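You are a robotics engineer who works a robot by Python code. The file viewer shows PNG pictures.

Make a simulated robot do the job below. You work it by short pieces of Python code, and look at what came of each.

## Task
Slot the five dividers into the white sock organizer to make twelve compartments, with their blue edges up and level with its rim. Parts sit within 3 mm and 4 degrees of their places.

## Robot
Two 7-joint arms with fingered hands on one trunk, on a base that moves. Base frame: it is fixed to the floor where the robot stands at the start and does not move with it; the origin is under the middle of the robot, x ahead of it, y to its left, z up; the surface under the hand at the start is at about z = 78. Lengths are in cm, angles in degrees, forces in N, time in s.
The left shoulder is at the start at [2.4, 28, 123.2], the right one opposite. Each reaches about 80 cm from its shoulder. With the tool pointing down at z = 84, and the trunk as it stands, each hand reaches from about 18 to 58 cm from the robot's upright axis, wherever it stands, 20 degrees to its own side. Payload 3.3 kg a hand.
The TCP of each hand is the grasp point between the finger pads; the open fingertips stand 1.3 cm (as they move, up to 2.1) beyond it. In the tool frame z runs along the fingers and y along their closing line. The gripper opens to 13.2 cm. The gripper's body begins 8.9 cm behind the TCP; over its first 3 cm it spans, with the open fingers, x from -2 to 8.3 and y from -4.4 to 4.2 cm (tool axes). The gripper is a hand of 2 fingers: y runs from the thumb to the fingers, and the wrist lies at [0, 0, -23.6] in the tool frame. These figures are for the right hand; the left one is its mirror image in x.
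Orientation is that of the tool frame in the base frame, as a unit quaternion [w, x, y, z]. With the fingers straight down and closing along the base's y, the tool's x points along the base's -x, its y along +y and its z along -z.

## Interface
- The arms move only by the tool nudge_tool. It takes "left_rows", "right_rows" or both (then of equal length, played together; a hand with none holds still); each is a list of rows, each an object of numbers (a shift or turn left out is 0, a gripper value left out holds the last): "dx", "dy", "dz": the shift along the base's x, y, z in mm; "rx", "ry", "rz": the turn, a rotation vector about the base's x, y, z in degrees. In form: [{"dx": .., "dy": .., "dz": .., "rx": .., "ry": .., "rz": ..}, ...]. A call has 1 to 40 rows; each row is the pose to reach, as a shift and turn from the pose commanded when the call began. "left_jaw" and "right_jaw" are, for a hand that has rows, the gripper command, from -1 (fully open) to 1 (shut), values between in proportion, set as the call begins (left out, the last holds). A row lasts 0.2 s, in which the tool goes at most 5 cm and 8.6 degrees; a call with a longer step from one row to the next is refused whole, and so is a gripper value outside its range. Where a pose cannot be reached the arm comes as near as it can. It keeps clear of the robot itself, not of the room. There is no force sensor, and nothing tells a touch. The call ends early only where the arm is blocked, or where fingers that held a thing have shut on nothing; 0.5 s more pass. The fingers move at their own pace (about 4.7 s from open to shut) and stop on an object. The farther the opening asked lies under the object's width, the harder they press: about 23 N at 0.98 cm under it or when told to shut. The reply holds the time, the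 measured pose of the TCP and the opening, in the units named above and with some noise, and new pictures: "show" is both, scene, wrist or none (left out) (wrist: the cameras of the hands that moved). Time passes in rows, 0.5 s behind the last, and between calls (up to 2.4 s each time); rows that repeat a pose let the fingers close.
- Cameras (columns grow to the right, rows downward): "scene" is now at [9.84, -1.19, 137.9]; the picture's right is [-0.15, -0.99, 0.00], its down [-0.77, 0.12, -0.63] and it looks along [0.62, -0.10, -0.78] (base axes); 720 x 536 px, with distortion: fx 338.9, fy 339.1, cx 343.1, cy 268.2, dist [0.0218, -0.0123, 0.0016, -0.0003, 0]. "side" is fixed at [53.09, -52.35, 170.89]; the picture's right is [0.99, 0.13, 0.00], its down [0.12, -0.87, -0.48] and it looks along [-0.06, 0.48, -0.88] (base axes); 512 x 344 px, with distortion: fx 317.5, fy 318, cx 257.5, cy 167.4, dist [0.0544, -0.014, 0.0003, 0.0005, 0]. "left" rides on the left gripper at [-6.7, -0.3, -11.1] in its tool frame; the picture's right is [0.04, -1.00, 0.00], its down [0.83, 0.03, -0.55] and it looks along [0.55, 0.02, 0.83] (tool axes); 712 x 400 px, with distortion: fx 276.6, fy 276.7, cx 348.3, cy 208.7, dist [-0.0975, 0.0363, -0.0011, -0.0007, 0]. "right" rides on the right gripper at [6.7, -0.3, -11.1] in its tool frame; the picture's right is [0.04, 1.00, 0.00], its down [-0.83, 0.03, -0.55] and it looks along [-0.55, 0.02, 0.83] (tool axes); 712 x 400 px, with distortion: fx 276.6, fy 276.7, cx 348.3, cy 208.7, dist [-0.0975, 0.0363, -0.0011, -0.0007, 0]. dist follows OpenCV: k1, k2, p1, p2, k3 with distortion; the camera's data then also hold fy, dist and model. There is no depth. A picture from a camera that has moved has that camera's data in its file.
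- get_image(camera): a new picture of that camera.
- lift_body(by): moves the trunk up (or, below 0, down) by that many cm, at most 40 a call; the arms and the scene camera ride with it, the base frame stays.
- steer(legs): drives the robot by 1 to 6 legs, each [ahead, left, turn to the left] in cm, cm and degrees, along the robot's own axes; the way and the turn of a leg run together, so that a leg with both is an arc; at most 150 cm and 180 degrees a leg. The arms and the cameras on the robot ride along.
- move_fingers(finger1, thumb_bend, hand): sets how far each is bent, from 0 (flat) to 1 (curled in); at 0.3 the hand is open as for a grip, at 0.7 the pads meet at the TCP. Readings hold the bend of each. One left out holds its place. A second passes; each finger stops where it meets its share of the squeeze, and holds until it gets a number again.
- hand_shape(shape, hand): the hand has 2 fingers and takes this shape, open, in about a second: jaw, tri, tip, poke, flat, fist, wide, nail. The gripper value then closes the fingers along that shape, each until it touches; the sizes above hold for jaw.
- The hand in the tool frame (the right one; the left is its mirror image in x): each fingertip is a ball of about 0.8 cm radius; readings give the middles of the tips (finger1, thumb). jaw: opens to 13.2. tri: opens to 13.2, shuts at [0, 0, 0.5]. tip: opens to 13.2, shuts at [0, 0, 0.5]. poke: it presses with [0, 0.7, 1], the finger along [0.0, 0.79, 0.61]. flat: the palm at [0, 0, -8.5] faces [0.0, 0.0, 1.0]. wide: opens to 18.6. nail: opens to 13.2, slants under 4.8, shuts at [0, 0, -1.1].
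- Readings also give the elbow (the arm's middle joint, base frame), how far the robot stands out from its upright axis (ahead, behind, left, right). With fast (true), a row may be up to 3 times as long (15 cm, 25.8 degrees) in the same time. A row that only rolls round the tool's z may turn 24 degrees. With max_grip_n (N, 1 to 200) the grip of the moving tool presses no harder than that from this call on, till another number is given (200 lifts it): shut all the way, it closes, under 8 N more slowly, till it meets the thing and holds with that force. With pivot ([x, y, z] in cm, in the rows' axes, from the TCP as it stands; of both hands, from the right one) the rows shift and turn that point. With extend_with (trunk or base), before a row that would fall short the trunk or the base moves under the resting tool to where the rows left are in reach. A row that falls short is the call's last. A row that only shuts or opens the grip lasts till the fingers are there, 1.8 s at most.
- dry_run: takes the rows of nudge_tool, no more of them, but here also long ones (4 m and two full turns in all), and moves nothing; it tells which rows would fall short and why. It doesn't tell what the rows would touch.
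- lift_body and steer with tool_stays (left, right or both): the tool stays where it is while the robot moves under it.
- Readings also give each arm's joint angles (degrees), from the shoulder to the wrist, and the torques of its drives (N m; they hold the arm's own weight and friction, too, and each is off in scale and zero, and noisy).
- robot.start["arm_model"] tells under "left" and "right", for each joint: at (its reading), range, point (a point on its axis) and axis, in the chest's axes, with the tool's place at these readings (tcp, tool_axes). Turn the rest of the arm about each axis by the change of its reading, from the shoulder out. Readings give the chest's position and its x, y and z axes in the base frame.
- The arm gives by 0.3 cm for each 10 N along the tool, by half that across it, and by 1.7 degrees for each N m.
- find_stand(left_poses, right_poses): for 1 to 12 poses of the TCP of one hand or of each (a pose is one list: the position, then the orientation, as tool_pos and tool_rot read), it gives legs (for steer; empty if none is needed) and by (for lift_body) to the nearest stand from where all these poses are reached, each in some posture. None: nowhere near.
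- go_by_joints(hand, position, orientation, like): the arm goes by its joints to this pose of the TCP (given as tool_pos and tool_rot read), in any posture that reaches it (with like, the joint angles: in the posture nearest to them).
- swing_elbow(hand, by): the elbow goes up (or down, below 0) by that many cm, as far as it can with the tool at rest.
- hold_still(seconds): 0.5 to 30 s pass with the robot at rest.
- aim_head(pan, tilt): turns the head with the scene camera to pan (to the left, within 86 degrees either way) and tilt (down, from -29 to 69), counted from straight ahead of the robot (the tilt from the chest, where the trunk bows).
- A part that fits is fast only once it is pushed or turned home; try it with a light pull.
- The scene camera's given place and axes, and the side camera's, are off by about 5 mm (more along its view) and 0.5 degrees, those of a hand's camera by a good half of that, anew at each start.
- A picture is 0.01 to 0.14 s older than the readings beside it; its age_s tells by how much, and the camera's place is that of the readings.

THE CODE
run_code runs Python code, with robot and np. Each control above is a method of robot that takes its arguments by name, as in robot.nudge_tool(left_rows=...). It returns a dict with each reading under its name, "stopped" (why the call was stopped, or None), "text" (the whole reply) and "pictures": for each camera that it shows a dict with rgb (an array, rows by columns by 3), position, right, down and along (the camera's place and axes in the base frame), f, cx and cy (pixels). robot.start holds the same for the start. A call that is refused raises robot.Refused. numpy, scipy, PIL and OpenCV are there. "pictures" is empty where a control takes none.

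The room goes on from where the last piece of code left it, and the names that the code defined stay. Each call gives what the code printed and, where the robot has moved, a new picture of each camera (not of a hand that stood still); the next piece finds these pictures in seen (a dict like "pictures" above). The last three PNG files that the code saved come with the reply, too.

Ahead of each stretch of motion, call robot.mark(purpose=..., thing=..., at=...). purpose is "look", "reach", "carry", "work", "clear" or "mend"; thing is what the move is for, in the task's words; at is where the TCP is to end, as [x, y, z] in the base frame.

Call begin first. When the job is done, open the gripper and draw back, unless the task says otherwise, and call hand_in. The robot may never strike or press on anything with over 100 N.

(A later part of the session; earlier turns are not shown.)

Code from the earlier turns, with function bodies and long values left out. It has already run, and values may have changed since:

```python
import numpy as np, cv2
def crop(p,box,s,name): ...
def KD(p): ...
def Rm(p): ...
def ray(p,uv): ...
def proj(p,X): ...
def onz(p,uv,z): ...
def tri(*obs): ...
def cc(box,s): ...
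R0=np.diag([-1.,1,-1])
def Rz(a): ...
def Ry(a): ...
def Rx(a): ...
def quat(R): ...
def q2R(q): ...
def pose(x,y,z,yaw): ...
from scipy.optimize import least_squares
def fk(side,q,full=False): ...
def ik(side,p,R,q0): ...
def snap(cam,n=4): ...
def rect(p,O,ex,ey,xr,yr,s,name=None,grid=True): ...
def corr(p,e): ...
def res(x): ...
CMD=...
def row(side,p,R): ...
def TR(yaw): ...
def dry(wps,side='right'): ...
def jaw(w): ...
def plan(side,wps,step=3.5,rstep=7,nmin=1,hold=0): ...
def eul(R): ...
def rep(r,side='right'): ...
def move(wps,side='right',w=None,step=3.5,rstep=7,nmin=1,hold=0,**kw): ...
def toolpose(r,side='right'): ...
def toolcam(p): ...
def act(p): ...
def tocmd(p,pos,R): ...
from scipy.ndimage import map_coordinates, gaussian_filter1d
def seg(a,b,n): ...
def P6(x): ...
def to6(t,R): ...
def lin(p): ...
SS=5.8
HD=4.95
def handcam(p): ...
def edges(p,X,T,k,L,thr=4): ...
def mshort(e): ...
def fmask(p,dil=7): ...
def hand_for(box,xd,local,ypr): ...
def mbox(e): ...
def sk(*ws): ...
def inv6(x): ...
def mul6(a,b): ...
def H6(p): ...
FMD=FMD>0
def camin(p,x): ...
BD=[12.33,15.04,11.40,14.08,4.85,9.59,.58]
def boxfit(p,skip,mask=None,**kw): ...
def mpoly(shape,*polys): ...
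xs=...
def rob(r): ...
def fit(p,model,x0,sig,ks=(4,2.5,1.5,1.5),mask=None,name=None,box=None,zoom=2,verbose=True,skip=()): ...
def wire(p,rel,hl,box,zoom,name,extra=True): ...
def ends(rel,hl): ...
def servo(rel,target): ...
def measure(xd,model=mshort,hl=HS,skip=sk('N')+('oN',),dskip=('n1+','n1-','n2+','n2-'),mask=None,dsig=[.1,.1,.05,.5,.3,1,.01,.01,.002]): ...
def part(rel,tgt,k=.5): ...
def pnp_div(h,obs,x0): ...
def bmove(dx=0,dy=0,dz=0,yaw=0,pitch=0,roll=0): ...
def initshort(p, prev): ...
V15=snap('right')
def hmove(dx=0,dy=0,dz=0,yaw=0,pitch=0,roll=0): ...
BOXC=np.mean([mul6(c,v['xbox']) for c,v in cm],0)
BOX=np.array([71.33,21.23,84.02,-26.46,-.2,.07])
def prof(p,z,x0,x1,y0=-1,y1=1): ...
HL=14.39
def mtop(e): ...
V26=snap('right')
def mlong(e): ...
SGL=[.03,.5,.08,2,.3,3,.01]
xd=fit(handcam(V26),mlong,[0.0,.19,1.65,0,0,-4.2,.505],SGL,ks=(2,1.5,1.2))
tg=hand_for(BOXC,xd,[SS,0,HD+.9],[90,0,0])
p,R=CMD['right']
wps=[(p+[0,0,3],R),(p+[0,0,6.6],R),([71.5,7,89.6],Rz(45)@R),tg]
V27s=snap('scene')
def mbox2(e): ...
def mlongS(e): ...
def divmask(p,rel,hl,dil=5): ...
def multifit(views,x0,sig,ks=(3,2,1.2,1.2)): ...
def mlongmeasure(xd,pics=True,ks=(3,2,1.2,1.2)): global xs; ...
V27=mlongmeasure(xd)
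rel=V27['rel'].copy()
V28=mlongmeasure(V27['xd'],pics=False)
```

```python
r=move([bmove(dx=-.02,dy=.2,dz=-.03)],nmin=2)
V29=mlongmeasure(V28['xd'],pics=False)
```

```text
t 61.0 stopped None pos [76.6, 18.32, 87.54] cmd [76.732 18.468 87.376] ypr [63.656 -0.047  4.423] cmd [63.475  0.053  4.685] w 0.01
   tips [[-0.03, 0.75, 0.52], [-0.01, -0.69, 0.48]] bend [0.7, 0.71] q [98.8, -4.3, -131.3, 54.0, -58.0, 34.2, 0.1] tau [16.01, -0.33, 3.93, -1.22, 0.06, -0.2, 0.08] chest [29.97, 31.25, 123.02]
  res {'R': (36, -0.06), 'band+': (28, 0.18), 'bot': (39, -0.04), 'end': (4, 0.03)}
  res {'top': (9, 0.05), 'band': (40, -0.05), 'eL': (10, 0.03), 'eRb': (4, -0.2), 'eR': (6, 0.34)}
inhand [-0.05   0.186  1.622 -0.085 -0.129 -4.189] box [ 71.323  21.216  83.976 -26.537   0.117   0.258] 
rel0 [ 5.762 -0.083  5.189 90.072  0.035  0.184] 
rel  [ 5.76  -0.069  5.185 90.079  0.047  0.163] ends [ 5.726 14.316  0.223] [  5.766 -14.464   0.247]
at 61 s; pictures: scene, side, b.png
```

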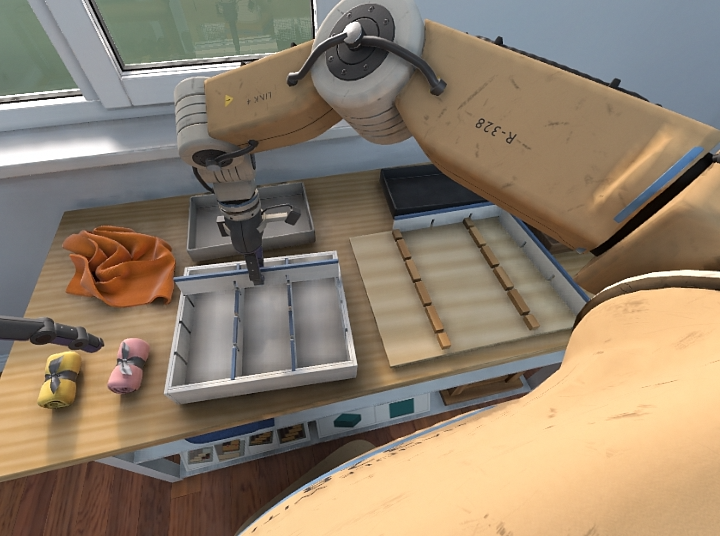

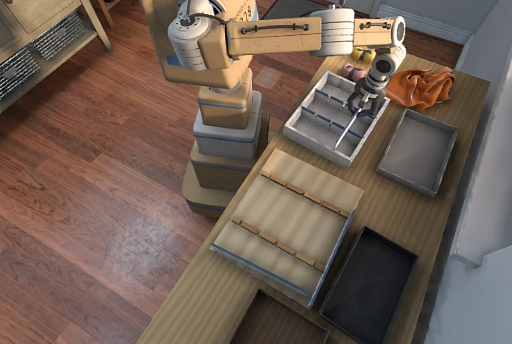

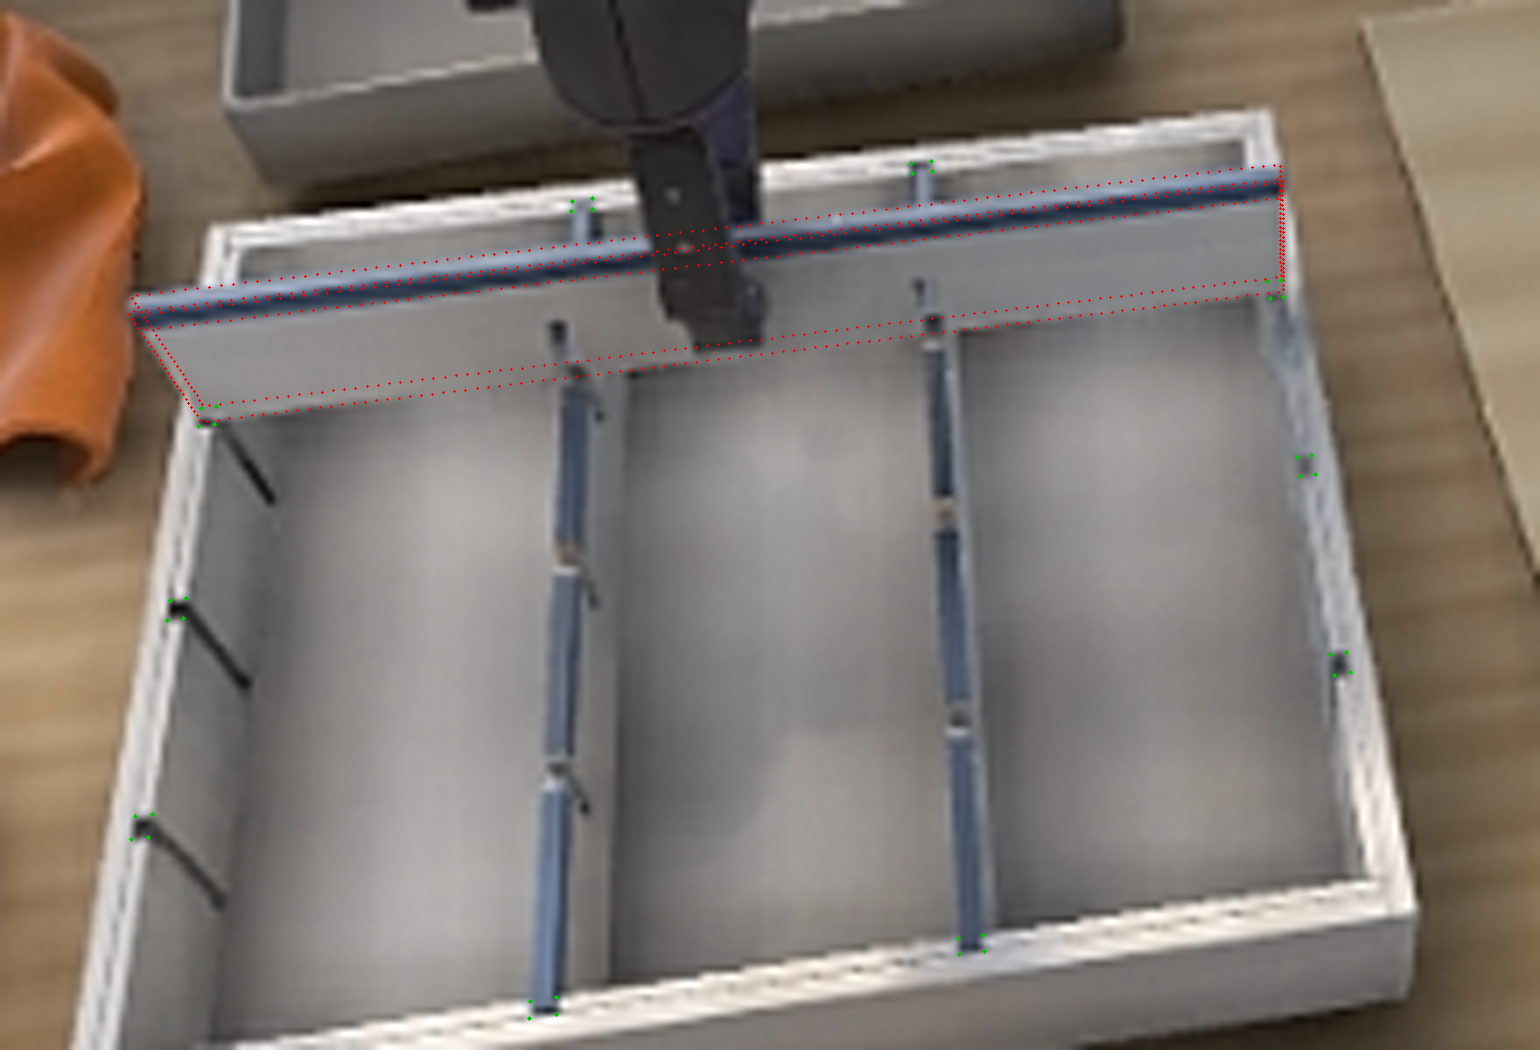

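```python
robot.mark(purpose='work',thing='first long divider',at=[76.8,18.5,82.3])
r=move([bmove(dx=.04,dy=.075,dz=-.12),bmove(dx=.04,dy=.075,dz=-.75)],step=.2)
V30=mlongmeasure(V29['xd'],pics=False)
```

```text
t 62.3 stopped None pos [76.83, 18.32, 86.67] cmd [76.801 18.518 86.626] ypr [63.654 -0.107  4.52 ] cmd [63.475  0.053  4.685] w 0.01
   tips [[-0.03, 0.75, 0.52], [-0.01, -0.69, 0.48]] bend [0.7, 0.71] q [95.5, -4.9, -128.0, 49.0, -62.1, 32.0, -4.6] tau [15.27, 0.18, 4.1, -1.09, 0.35, -0.18, 0.11] chest [30.01, 31.23, 123.25]
  res {'R': (37, -0.08), 'band+': (28, 0.08), 'bot': (39, -0.02), 'end': (4, 0.22)}
  res {'top': (24, 0.27), 'band': (28, -0.51), 'eL': (9, -0.25), 'eRb': (4, -0.09), 'eR': (5, 0.35)}
inhand [-0.124  0.199  1.355 -0.155 -1.696 -4.337] box [ 71.38   21.069  83.973 -26.562   0.094   0.176] 
rel0 [ 5.861  0.061  4.412 90.056 -0.008  0.171] 
rel  [ 5.828 -0.014  4.147 89.867 -1.565  0.025] ends [ 5.859 14.506 -0.408] [  5.792 -14.263  -1.194]
at 62 s; pictures: scene, right, side, b.png
```

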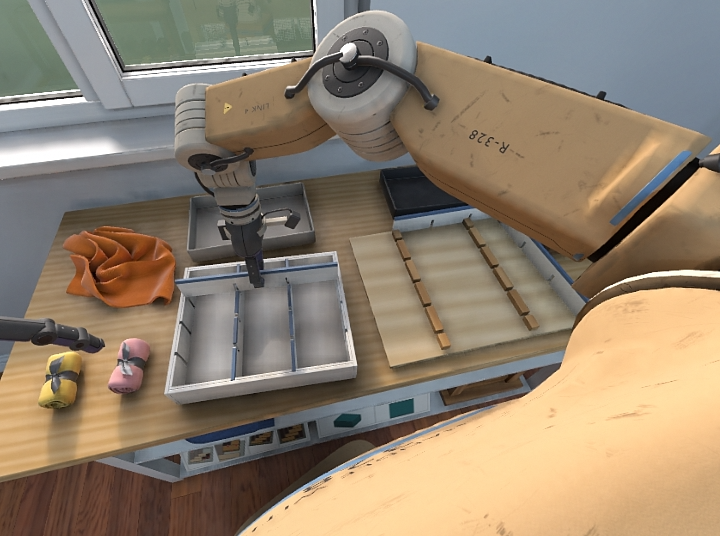

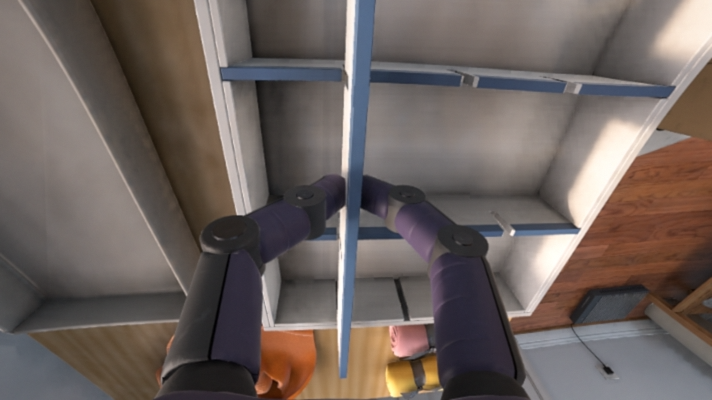

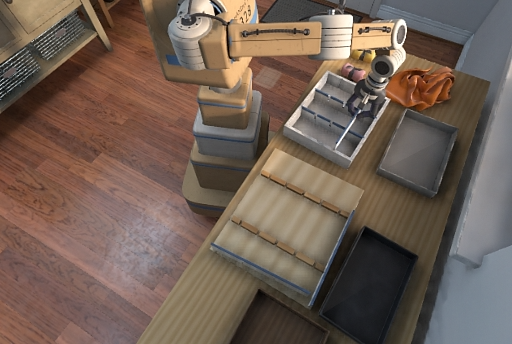

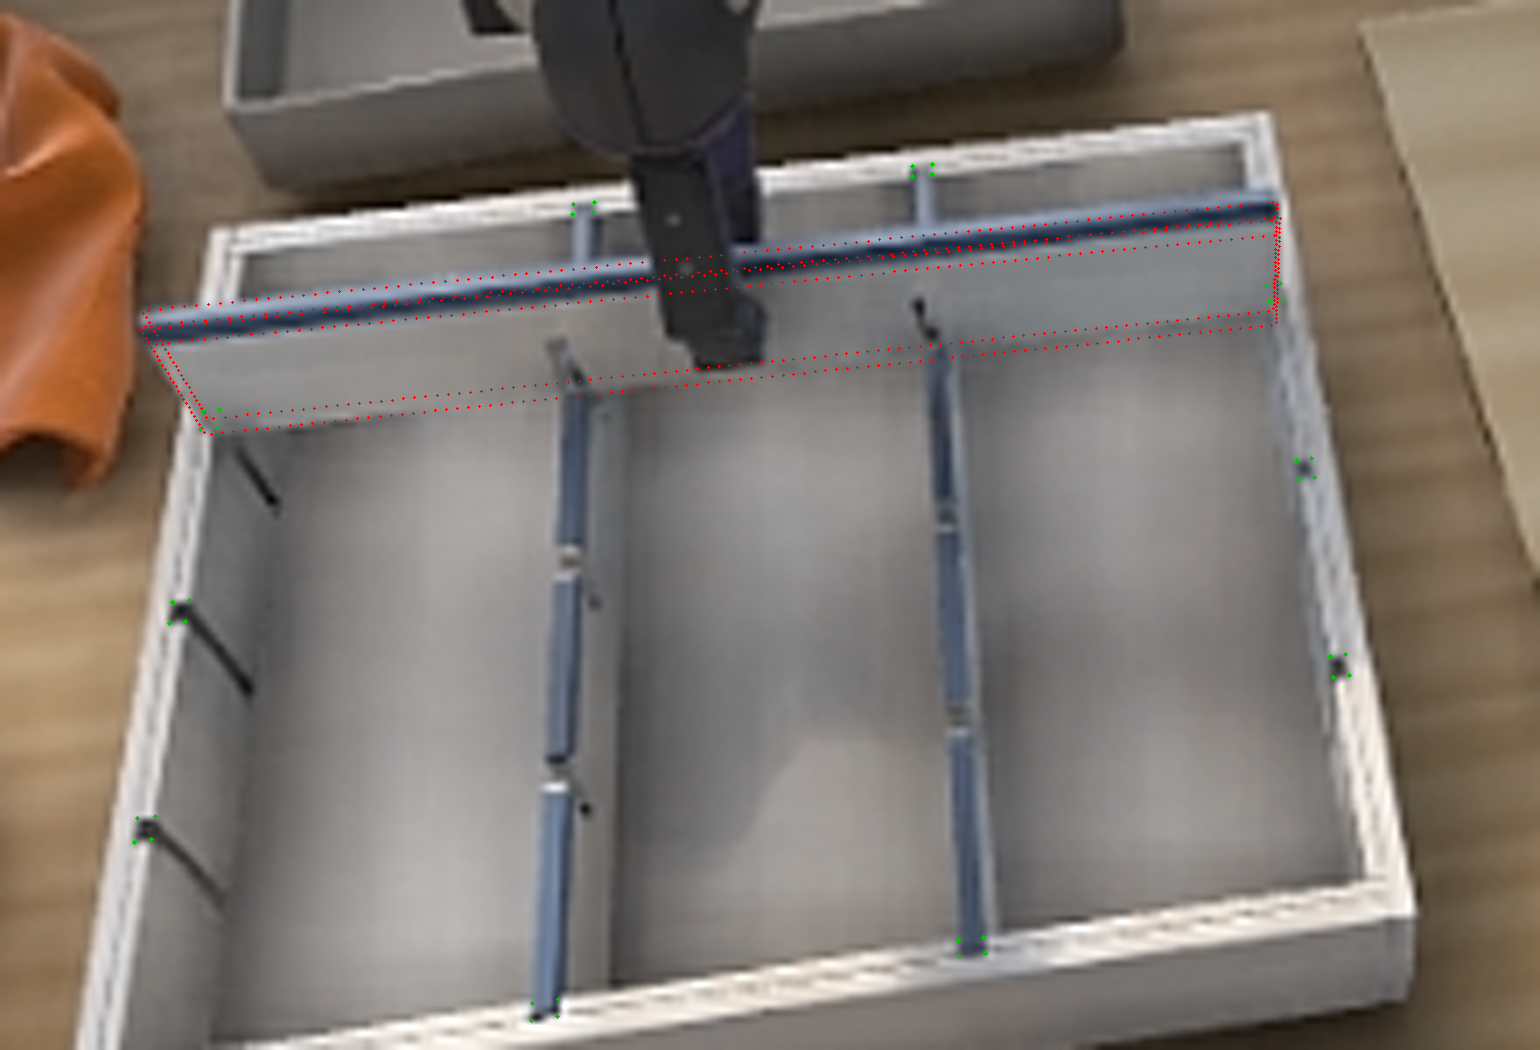

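```python
def mlongS(e):
    t=.25;return [('band-',seg([-HL+.9,t,-.78],[-2,t,-.78],30)+seg([3,t,-.78],[HL-.9,t,-.78],30)),
      ('eL',seg([HL,t,-.2],[HL,t,-2.6],8)),('eRb',seg([-HL,t,-.15],[-HL,t,-.55],5))]
V30=mlongmeasure(V29['xd'],pics=False)
```

```text
res {'R': (34, -0.09), 'band+': (28, 0.27), 'bot': (39, -0.05), 'end': (4, -0.01)}
  res {'band-': (60, -0.01), 'eL': (7, -0.08), 'eRb': (5, 0.25)}
inhand [-0.062  0.187  1.622 -0.128 -0.449 -4.175] box [ 71.377  21.067  83.976 -26.559   0.091   0.17 ] 
rel0 [ 5.862  0.063  4.409 90.052 -0.013  0.174] 
rel  [ 5.861  0.051  4.41  89.985 -0.33   0.188] ends [ 5.849 14.469 -0.458] [  5.841 -14.31   -0.623]
at 62 s; pictures: b.png
```

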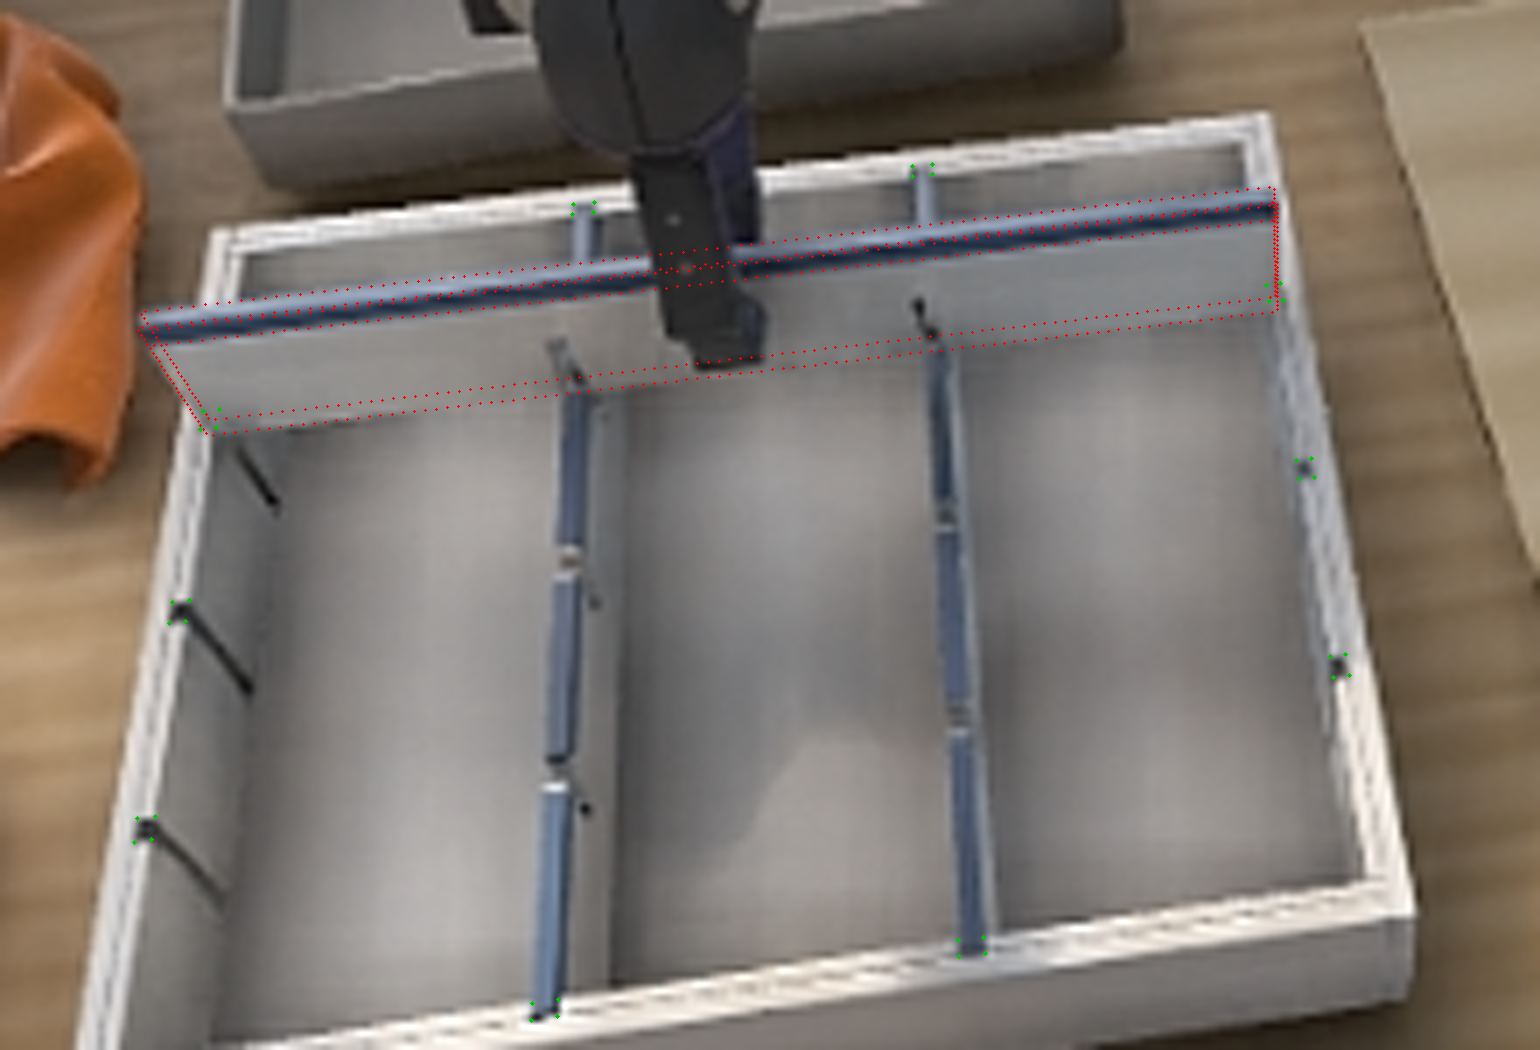

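```python
r=move([bmove(dx=-.04,dy=-.08,dz=-.15),bmove(dx=-.04,dy=-.08,dz=-1.3)],step=.35)
V31=mlongmeasure(V30['xd'],pics=False,ks=(5,3,2,1.2))
```

```text
t 63.3 stopped None pos [76.66, 18.37, 85.46] cmd [76.73  18.464 85.326] ypr [63.656 -0.047  4.423] cmd [63.475  0.053  4.685] w 0.01
   tips [[-0.03, 0.75, 0.52], [-0.01, -0.69, 0.48]] bend [0.7, 0.71] q [93.7, -5.6, -128.9, 47.3, -61.0, 31.9, -4.8] tau [14.84, 0.03, 3.07, -1.02, -0.26, -0.31, 0.08] chest [30.03, 31.28, 123.25]
  res {'R': (36, -0.07), 'band+': (27, 0.06), 'bot': (33, -0.05)}
  res {'band-': (60, -0.0), 'eL': (6, 0.76), 'eRb': (5, -1.01)}
inhand [-0.539  0.184  1.667 -0.412  3.376 -3.96 ] box [ 71.327  21.204  84.031 -26.523   0.086   0.21 ] 
rel0 [ 5.845  0.063  3.152 89.989 -0.272  0.22 ] 
rel  [ 5.852 -0.414  3.198 89.999  3.563  0.442] ends [ 5.814 13.641 -2.637] [  5.814 -15.083  -0.848]
at 63 s; pictures: scene, right, side, b.png
```

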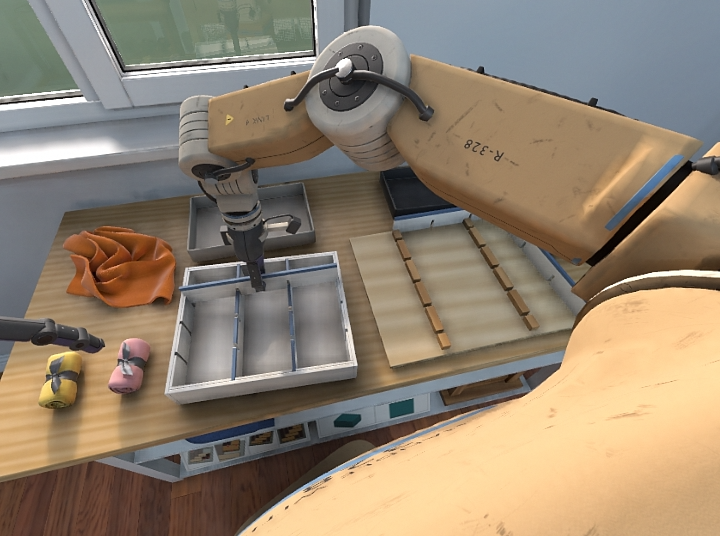

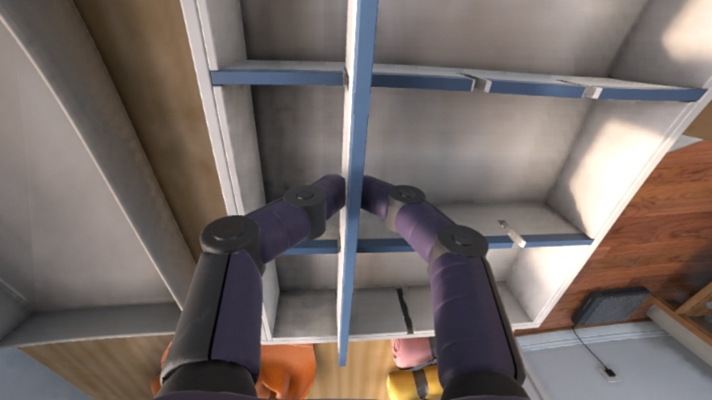

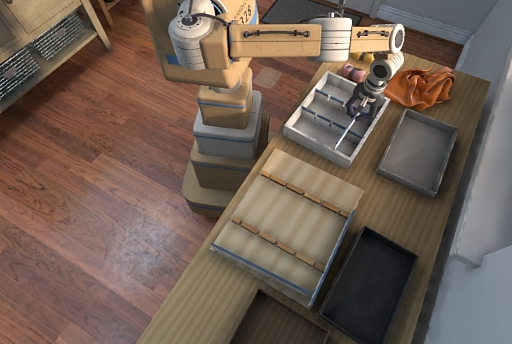

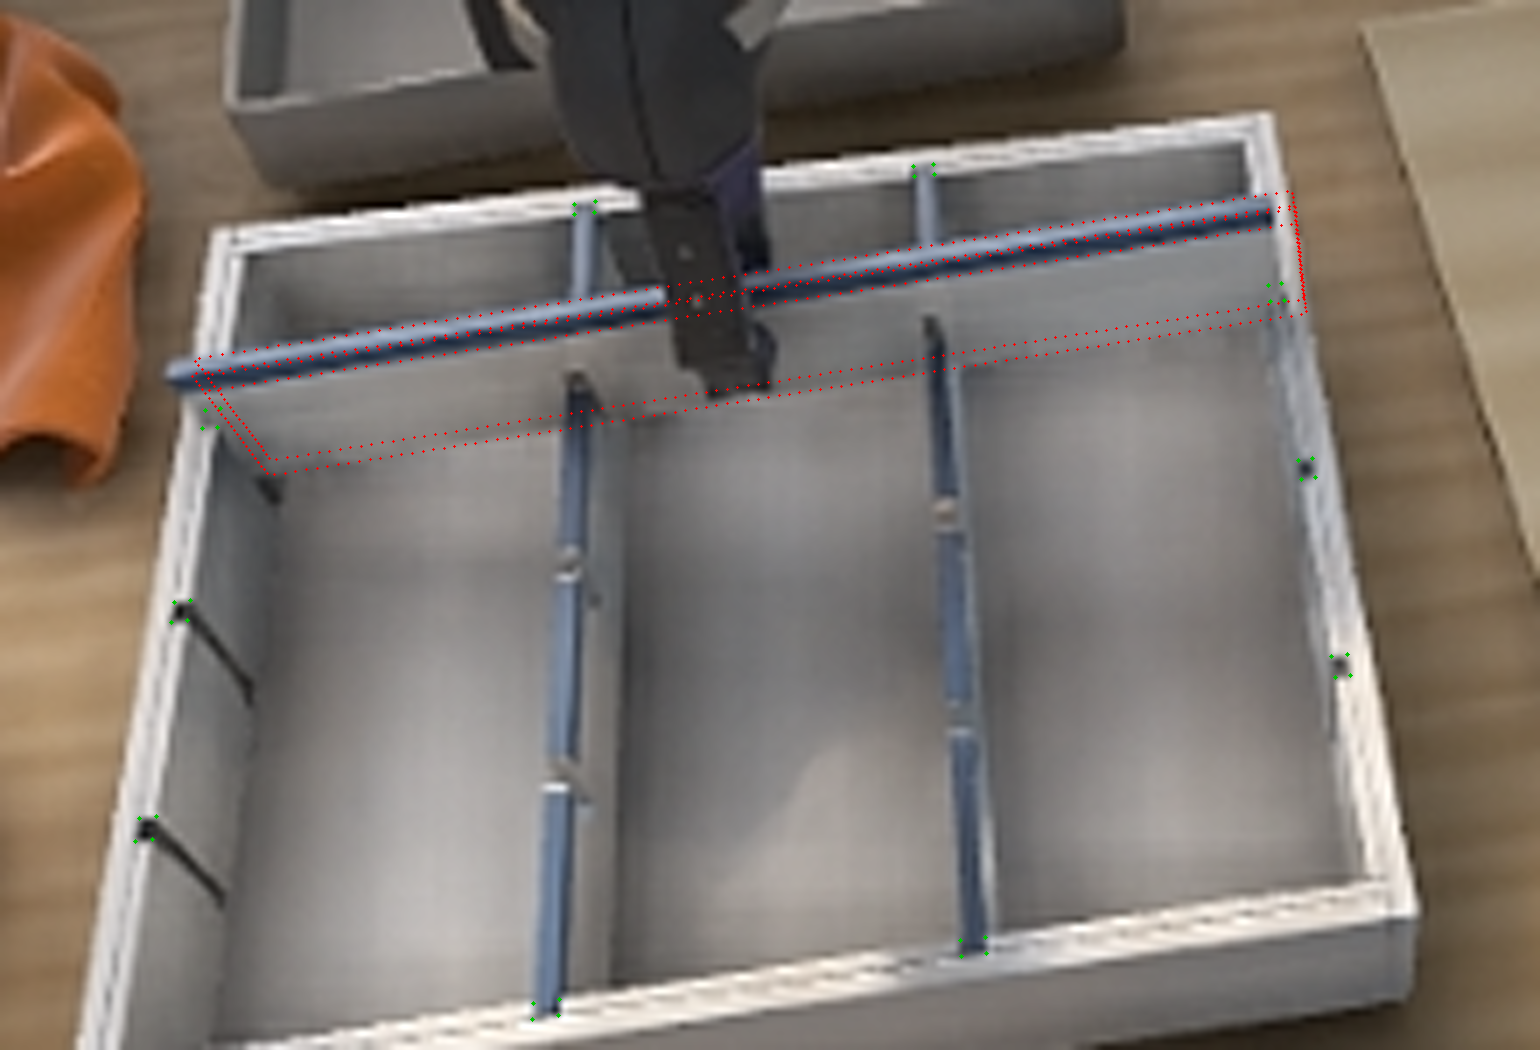

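```python
def pivot(xd,dp): return mul6(np.r_[0,0,-.5,0,dp,0],mul6(np.r_[0,0,.5,0,0,0],xd))
def initlong(xd):
    p=snap('right',1);h=handcam(p);im=cv2.GaussianBlur(p['rgb'].astype(np.float32),(0,0),.8);bl=im[...,2]-im[...,0];best=[]
    for dp in np.arange(-7,7,.1):
        T=pivot(xd,dp);t,R=P6(T);u=proj(h,t+R@[HL,0,0])[0]
        a=map_coordinates(bl,[[u[1]-1.5,u[1]+1.5],[u[0],u[0]]],order=1,mode='nearest');best.append((a[0]-a[1],dp))
    dp=max(best)[1];print('pivot',round(dp,1));return pivot(xd,dp)
V31=mlongmeasure(initlong(V30['xd']),pics=False)
r=move([bmove(dy=.07,dz=-.1,pitch=-.3),bmove(dy=.07,dz=-.9,pitch=-1)],step=.3)
V32=mlongmeasure(initlong(V31['xd']),pics=False)
```

```text
pivot 3.8
  res {'R': (36, -0.08), 'band+': (28, 0.06), 'bot': (35, -0.02), 'end': (4, -0.07)}
  res {'band-': (60, -0.01), 'eL': (7, -0.11), 'eRb': (5, 0.1)}
inhand [ 0.07   0.177  1.633 -0.4    3.286 -3.949] box [ 71.328  21.205  84.031 -26.523   0.092   0.213] 
rel0 [ 5.843  0.203  3.152 90.28   3.52   0.214] 
rel  [ 5.854  0.195  3.162 90.004  3.476  0.447] ends [ 5.814 14.258 -2.651] [  5.816 -14.469  -0.906]
t 64.4 stopped None pos [76.71, 18.53, 84.48] cmd [76.761 18.527 84.426] ypr [63.506  0.186  3.619] cmd [63.474  0.052  3.685] w 0.01
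   tips [[-0.03, 0.75, 0.52], [-0.01, -0.69, 0.48]] bend [0.7, 0.71] q [92.4, -6.3, -129.5, 46.5, -60.4, 30.7, -4.5] tau [15.54, -0.35, 3.29, -1.58, 0.23, -0.29, 0.05] chest [30.0, 31.25, 123.25]
pivot -3.6
  res {'R': (37, -0.15), 'band+': (28, 0.21), 'bot': (35, -0.03), 'end': (4, -0.11)}
  res {'band-': (60, 0.01), 'eL': (7, -0.14), 'eRb': (5, 0.19)}
inhand [-0.076  0.164  1.627 -0.147 -0.198 -3.535] box [ 71.411  21.136  84.014 -26.538   0.107   0.172] 
rel0 [ 5.843  0.04   2.167 89.751  0.17  -0.366] 
rel  [ 5.855  0.029  2.16  90.01   0.269  0.026] ends [ 5.85  14.395 -2.858] [  5.855 -14.384  -2.722]
at 64 s; pictures: scene, right, side, b.png
```

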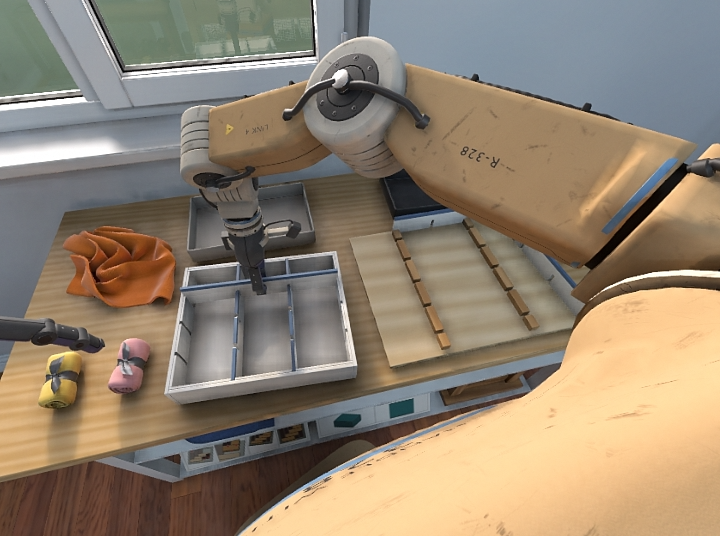

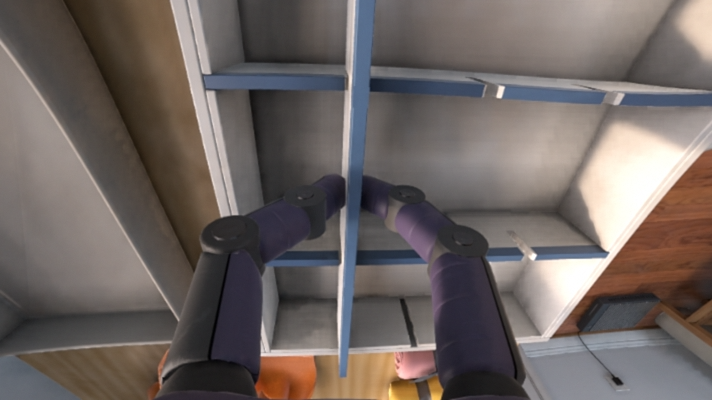

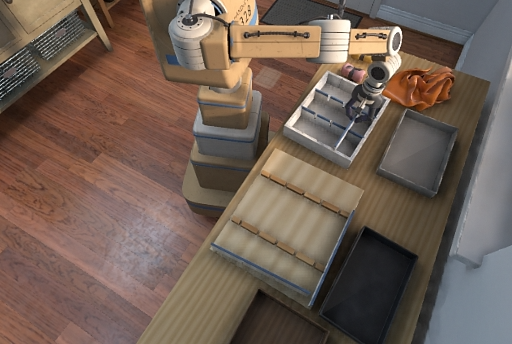

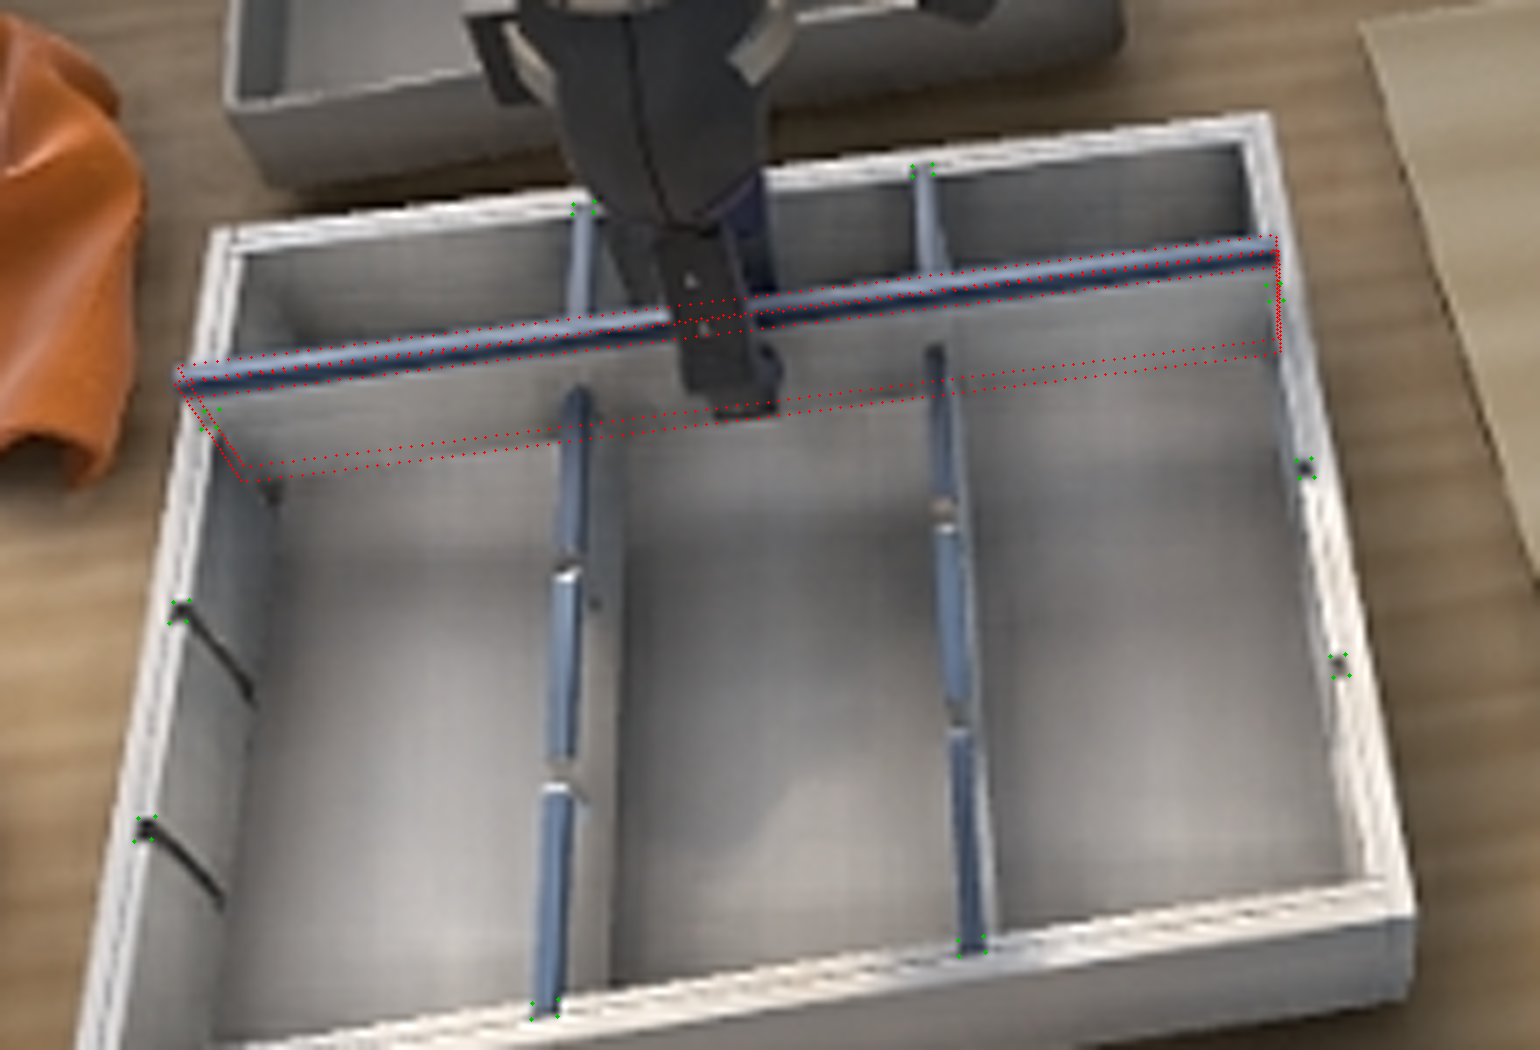

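```python
r=move([bmove(dx=-.03,dz=-2.28)],step=.5)
V33=mlongmeasure(initlong(V32['xd']),pics=False)
```

```text
t 65.7 stopped None pos [76.84, 18.4, 82.33] cmd [76.734 18.54  82.146] ypr [63.506  0.186  3.619] cmd [63.474  0.052  3.685] w 0.01
   tips [[-0.03, 0.75, 0.52], [-0.01, -0.69, 0.48]] bend [0.7, 0.71] q [89.0, -7.9, -131.8, 42.3, -58.3, 31.3, -5.2] tau [15.31, -0.34, 3.66, -0.94, 0.27, -0.23, 0.09] chest [30.0, 31.25, 123.26]
pivot -0.5
  res {'R': (36, -0.07), 'band+': (25, 0.08), 'bot': (27, -0.03), 'end': (4, 0.19)}
  res {'band-': (60, -0.07), 'eL': (3, -0.17), 'eRb': (5, -0.14)}
inhand [ 0.196  0.176  1.629 -0.092 -0.232 -3.539] box [ 71.318  21.196  83.993 -26.425   0.107   0.192] 
rel0 [ 5.863 -0.001 -0.015 89.903 -0.249 -0.004] 
rel  [ 5.852  0.29  -0.014 89.987  0.213 -0.009] ends [ 5.856 14.661 -5.017] [  5.849 -14.119  -4.91 ]
at 66 s; pictures: scene, right, side, b.png
```

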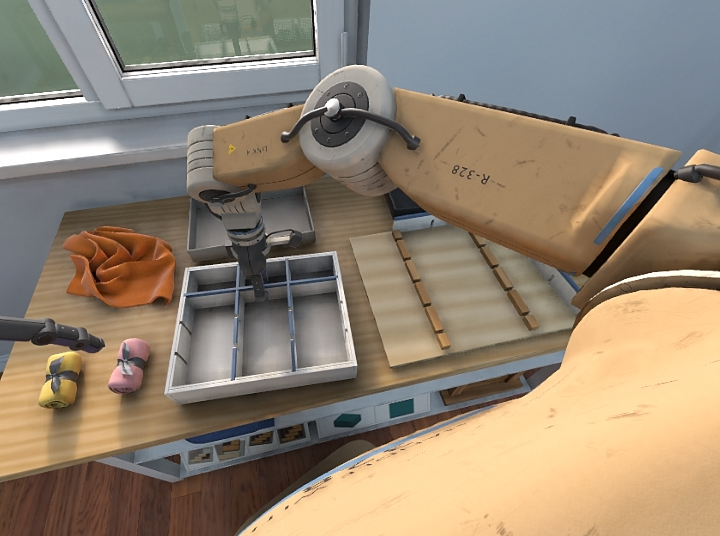

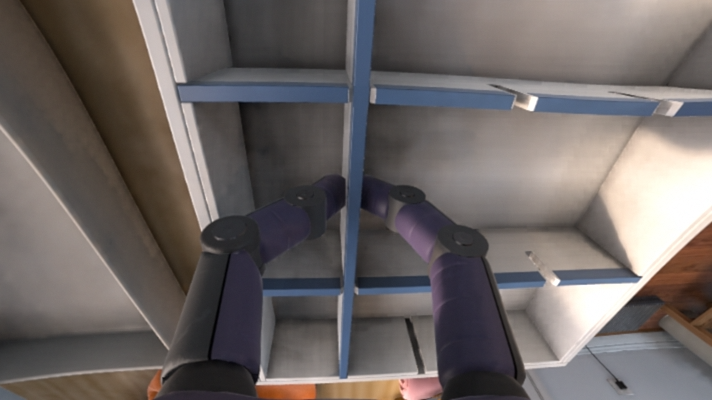

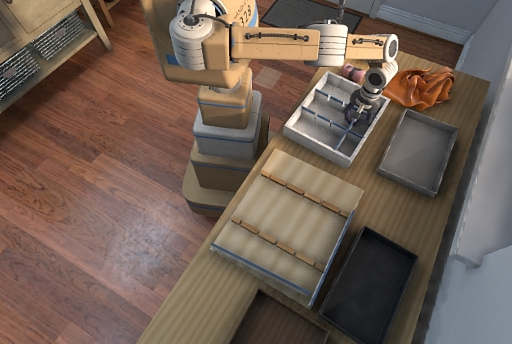

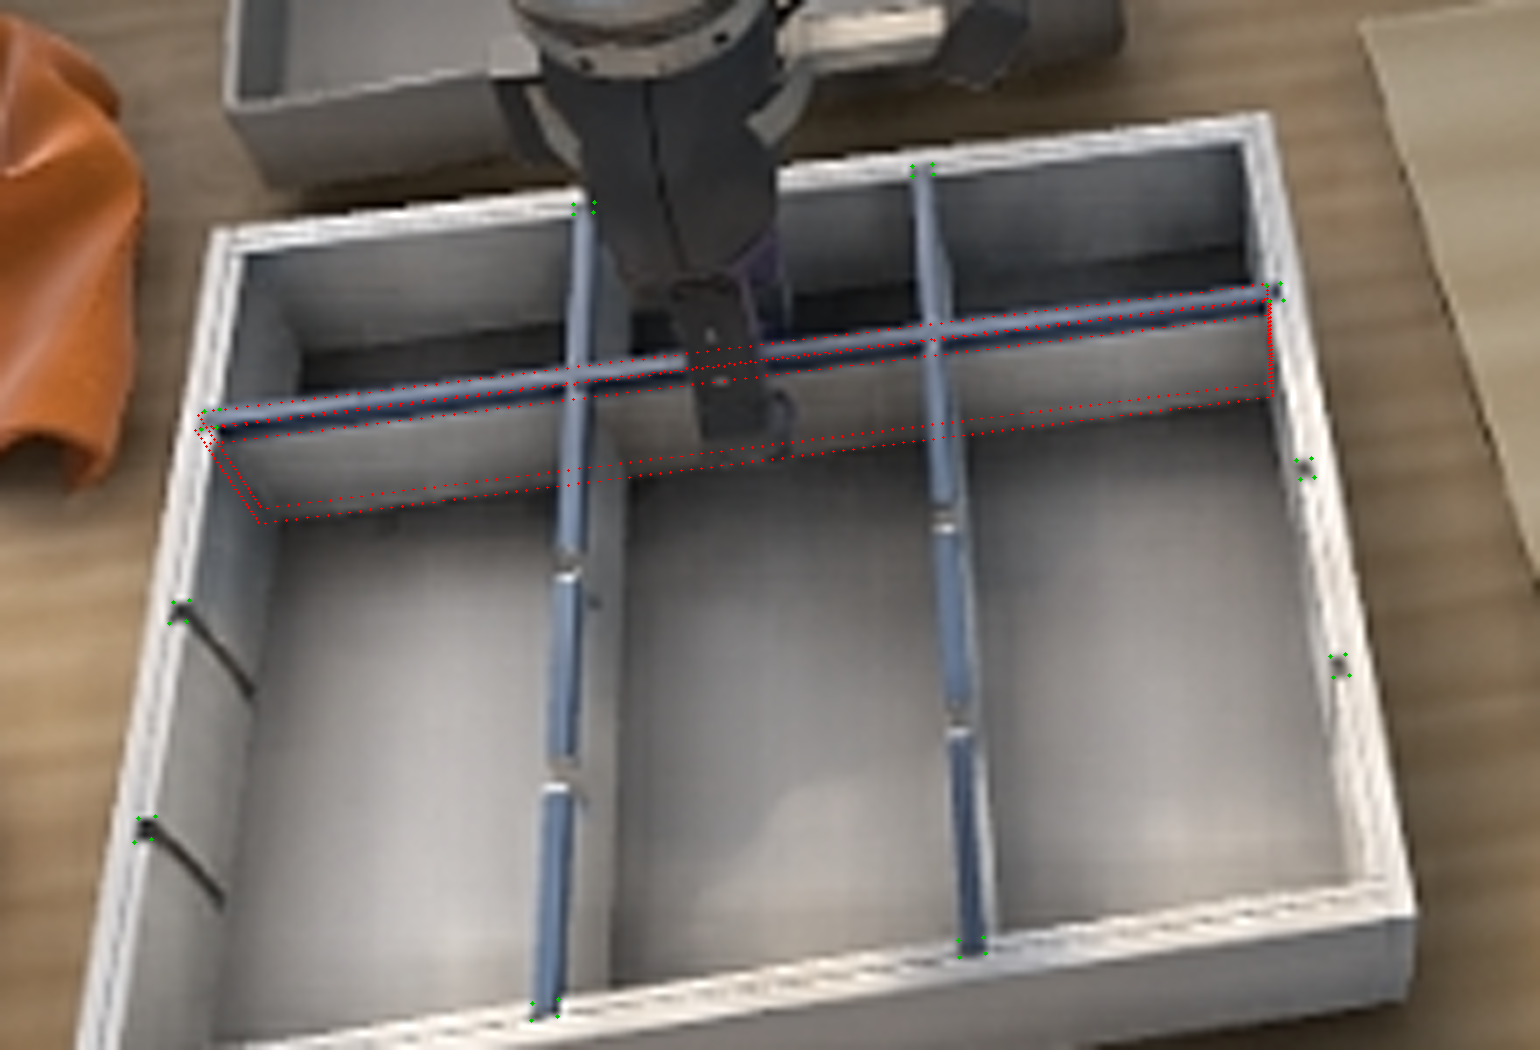

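```python
Bp=mul6(H6(V15),[10.55-HL,-3.97,-2.33,.3,0,0]);print(Bp)
robot.mark(purpose='clear',thing='first long divider',at=[76.7,18.5,86.5])
r=move([bmove()],w=1.6)
robot.mark(purpose='reach',thing='second long divider',at=[float(Bp[0]),float(Bp[1]),82.4])
p,R=CMD['right']
r=move([(p+[0,0,2],R),(p+[0,0,4.5],R),([73.5,-5,88],Rz(65.5)@Rx(3)@R0),([Bp[0],Bp[1],86.0],Rz(67.5)@Rx(2.5)@R0)],step=3.2,hold=1)
V34=snap('right');rect(camin(handcam(V34),[0,0,0,0,0,-2.5]),[0,0,84.05-act(V34)[0][2]],[1,0,0],[0,-1,0],(-8,16),(-3,3),60,'a.png');print(H6(V34))
crop(snap('scene'),(155,240,375,410),6,'b.png')
```

```text
[ 70.63  -27.96   84.003  67.547  -0.079  -0.286]
t 66.7 stopped None pos [76.85, 18.4, 82.28] cmd [76.734 18.54  82.146] ypr [63.506  0.186  3.619] cmd [63.474  0.052  3.685] w 1.75
   tips [[-0.02, 1.69, 0.56], [-0.01, -1.74, 0.41]] bend [0.65, 0.64] q [89.0, -7.9, -131.7, 42.3, -58.3, 31.2, -5.1] tau [15.63, -0.11, 3.41, -1.01, 0.09, -0.2, 0.07] chest [30.01, 31.24, 123.25]
t 72.4 stopped None pos [70.59, -28.06, 86.25] cmd [ 70.63 -27.96  86.  ] ypr [67.317  0.001  2.48 ] cmd [67.5  0.   2.5] w 1.75
   tips [[-0.02, 1.69, 0.56], [-0.01, -1.74, 0.41]] bend [0.65, 0.64] q [90.2, 40.1, -141.0, 27.2, -62.3, 44.6, -69.6] tau [13.02, -0.22, 1.81, -2.23, 0.12, -0.13, 0.08] chest [29.97, 31.05, 123.12]
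[ 70.702 -27.95   86.343  67.166  -0.007   2.366]
at 72 s; pictures: scene, right, side, a.png, b.png
```

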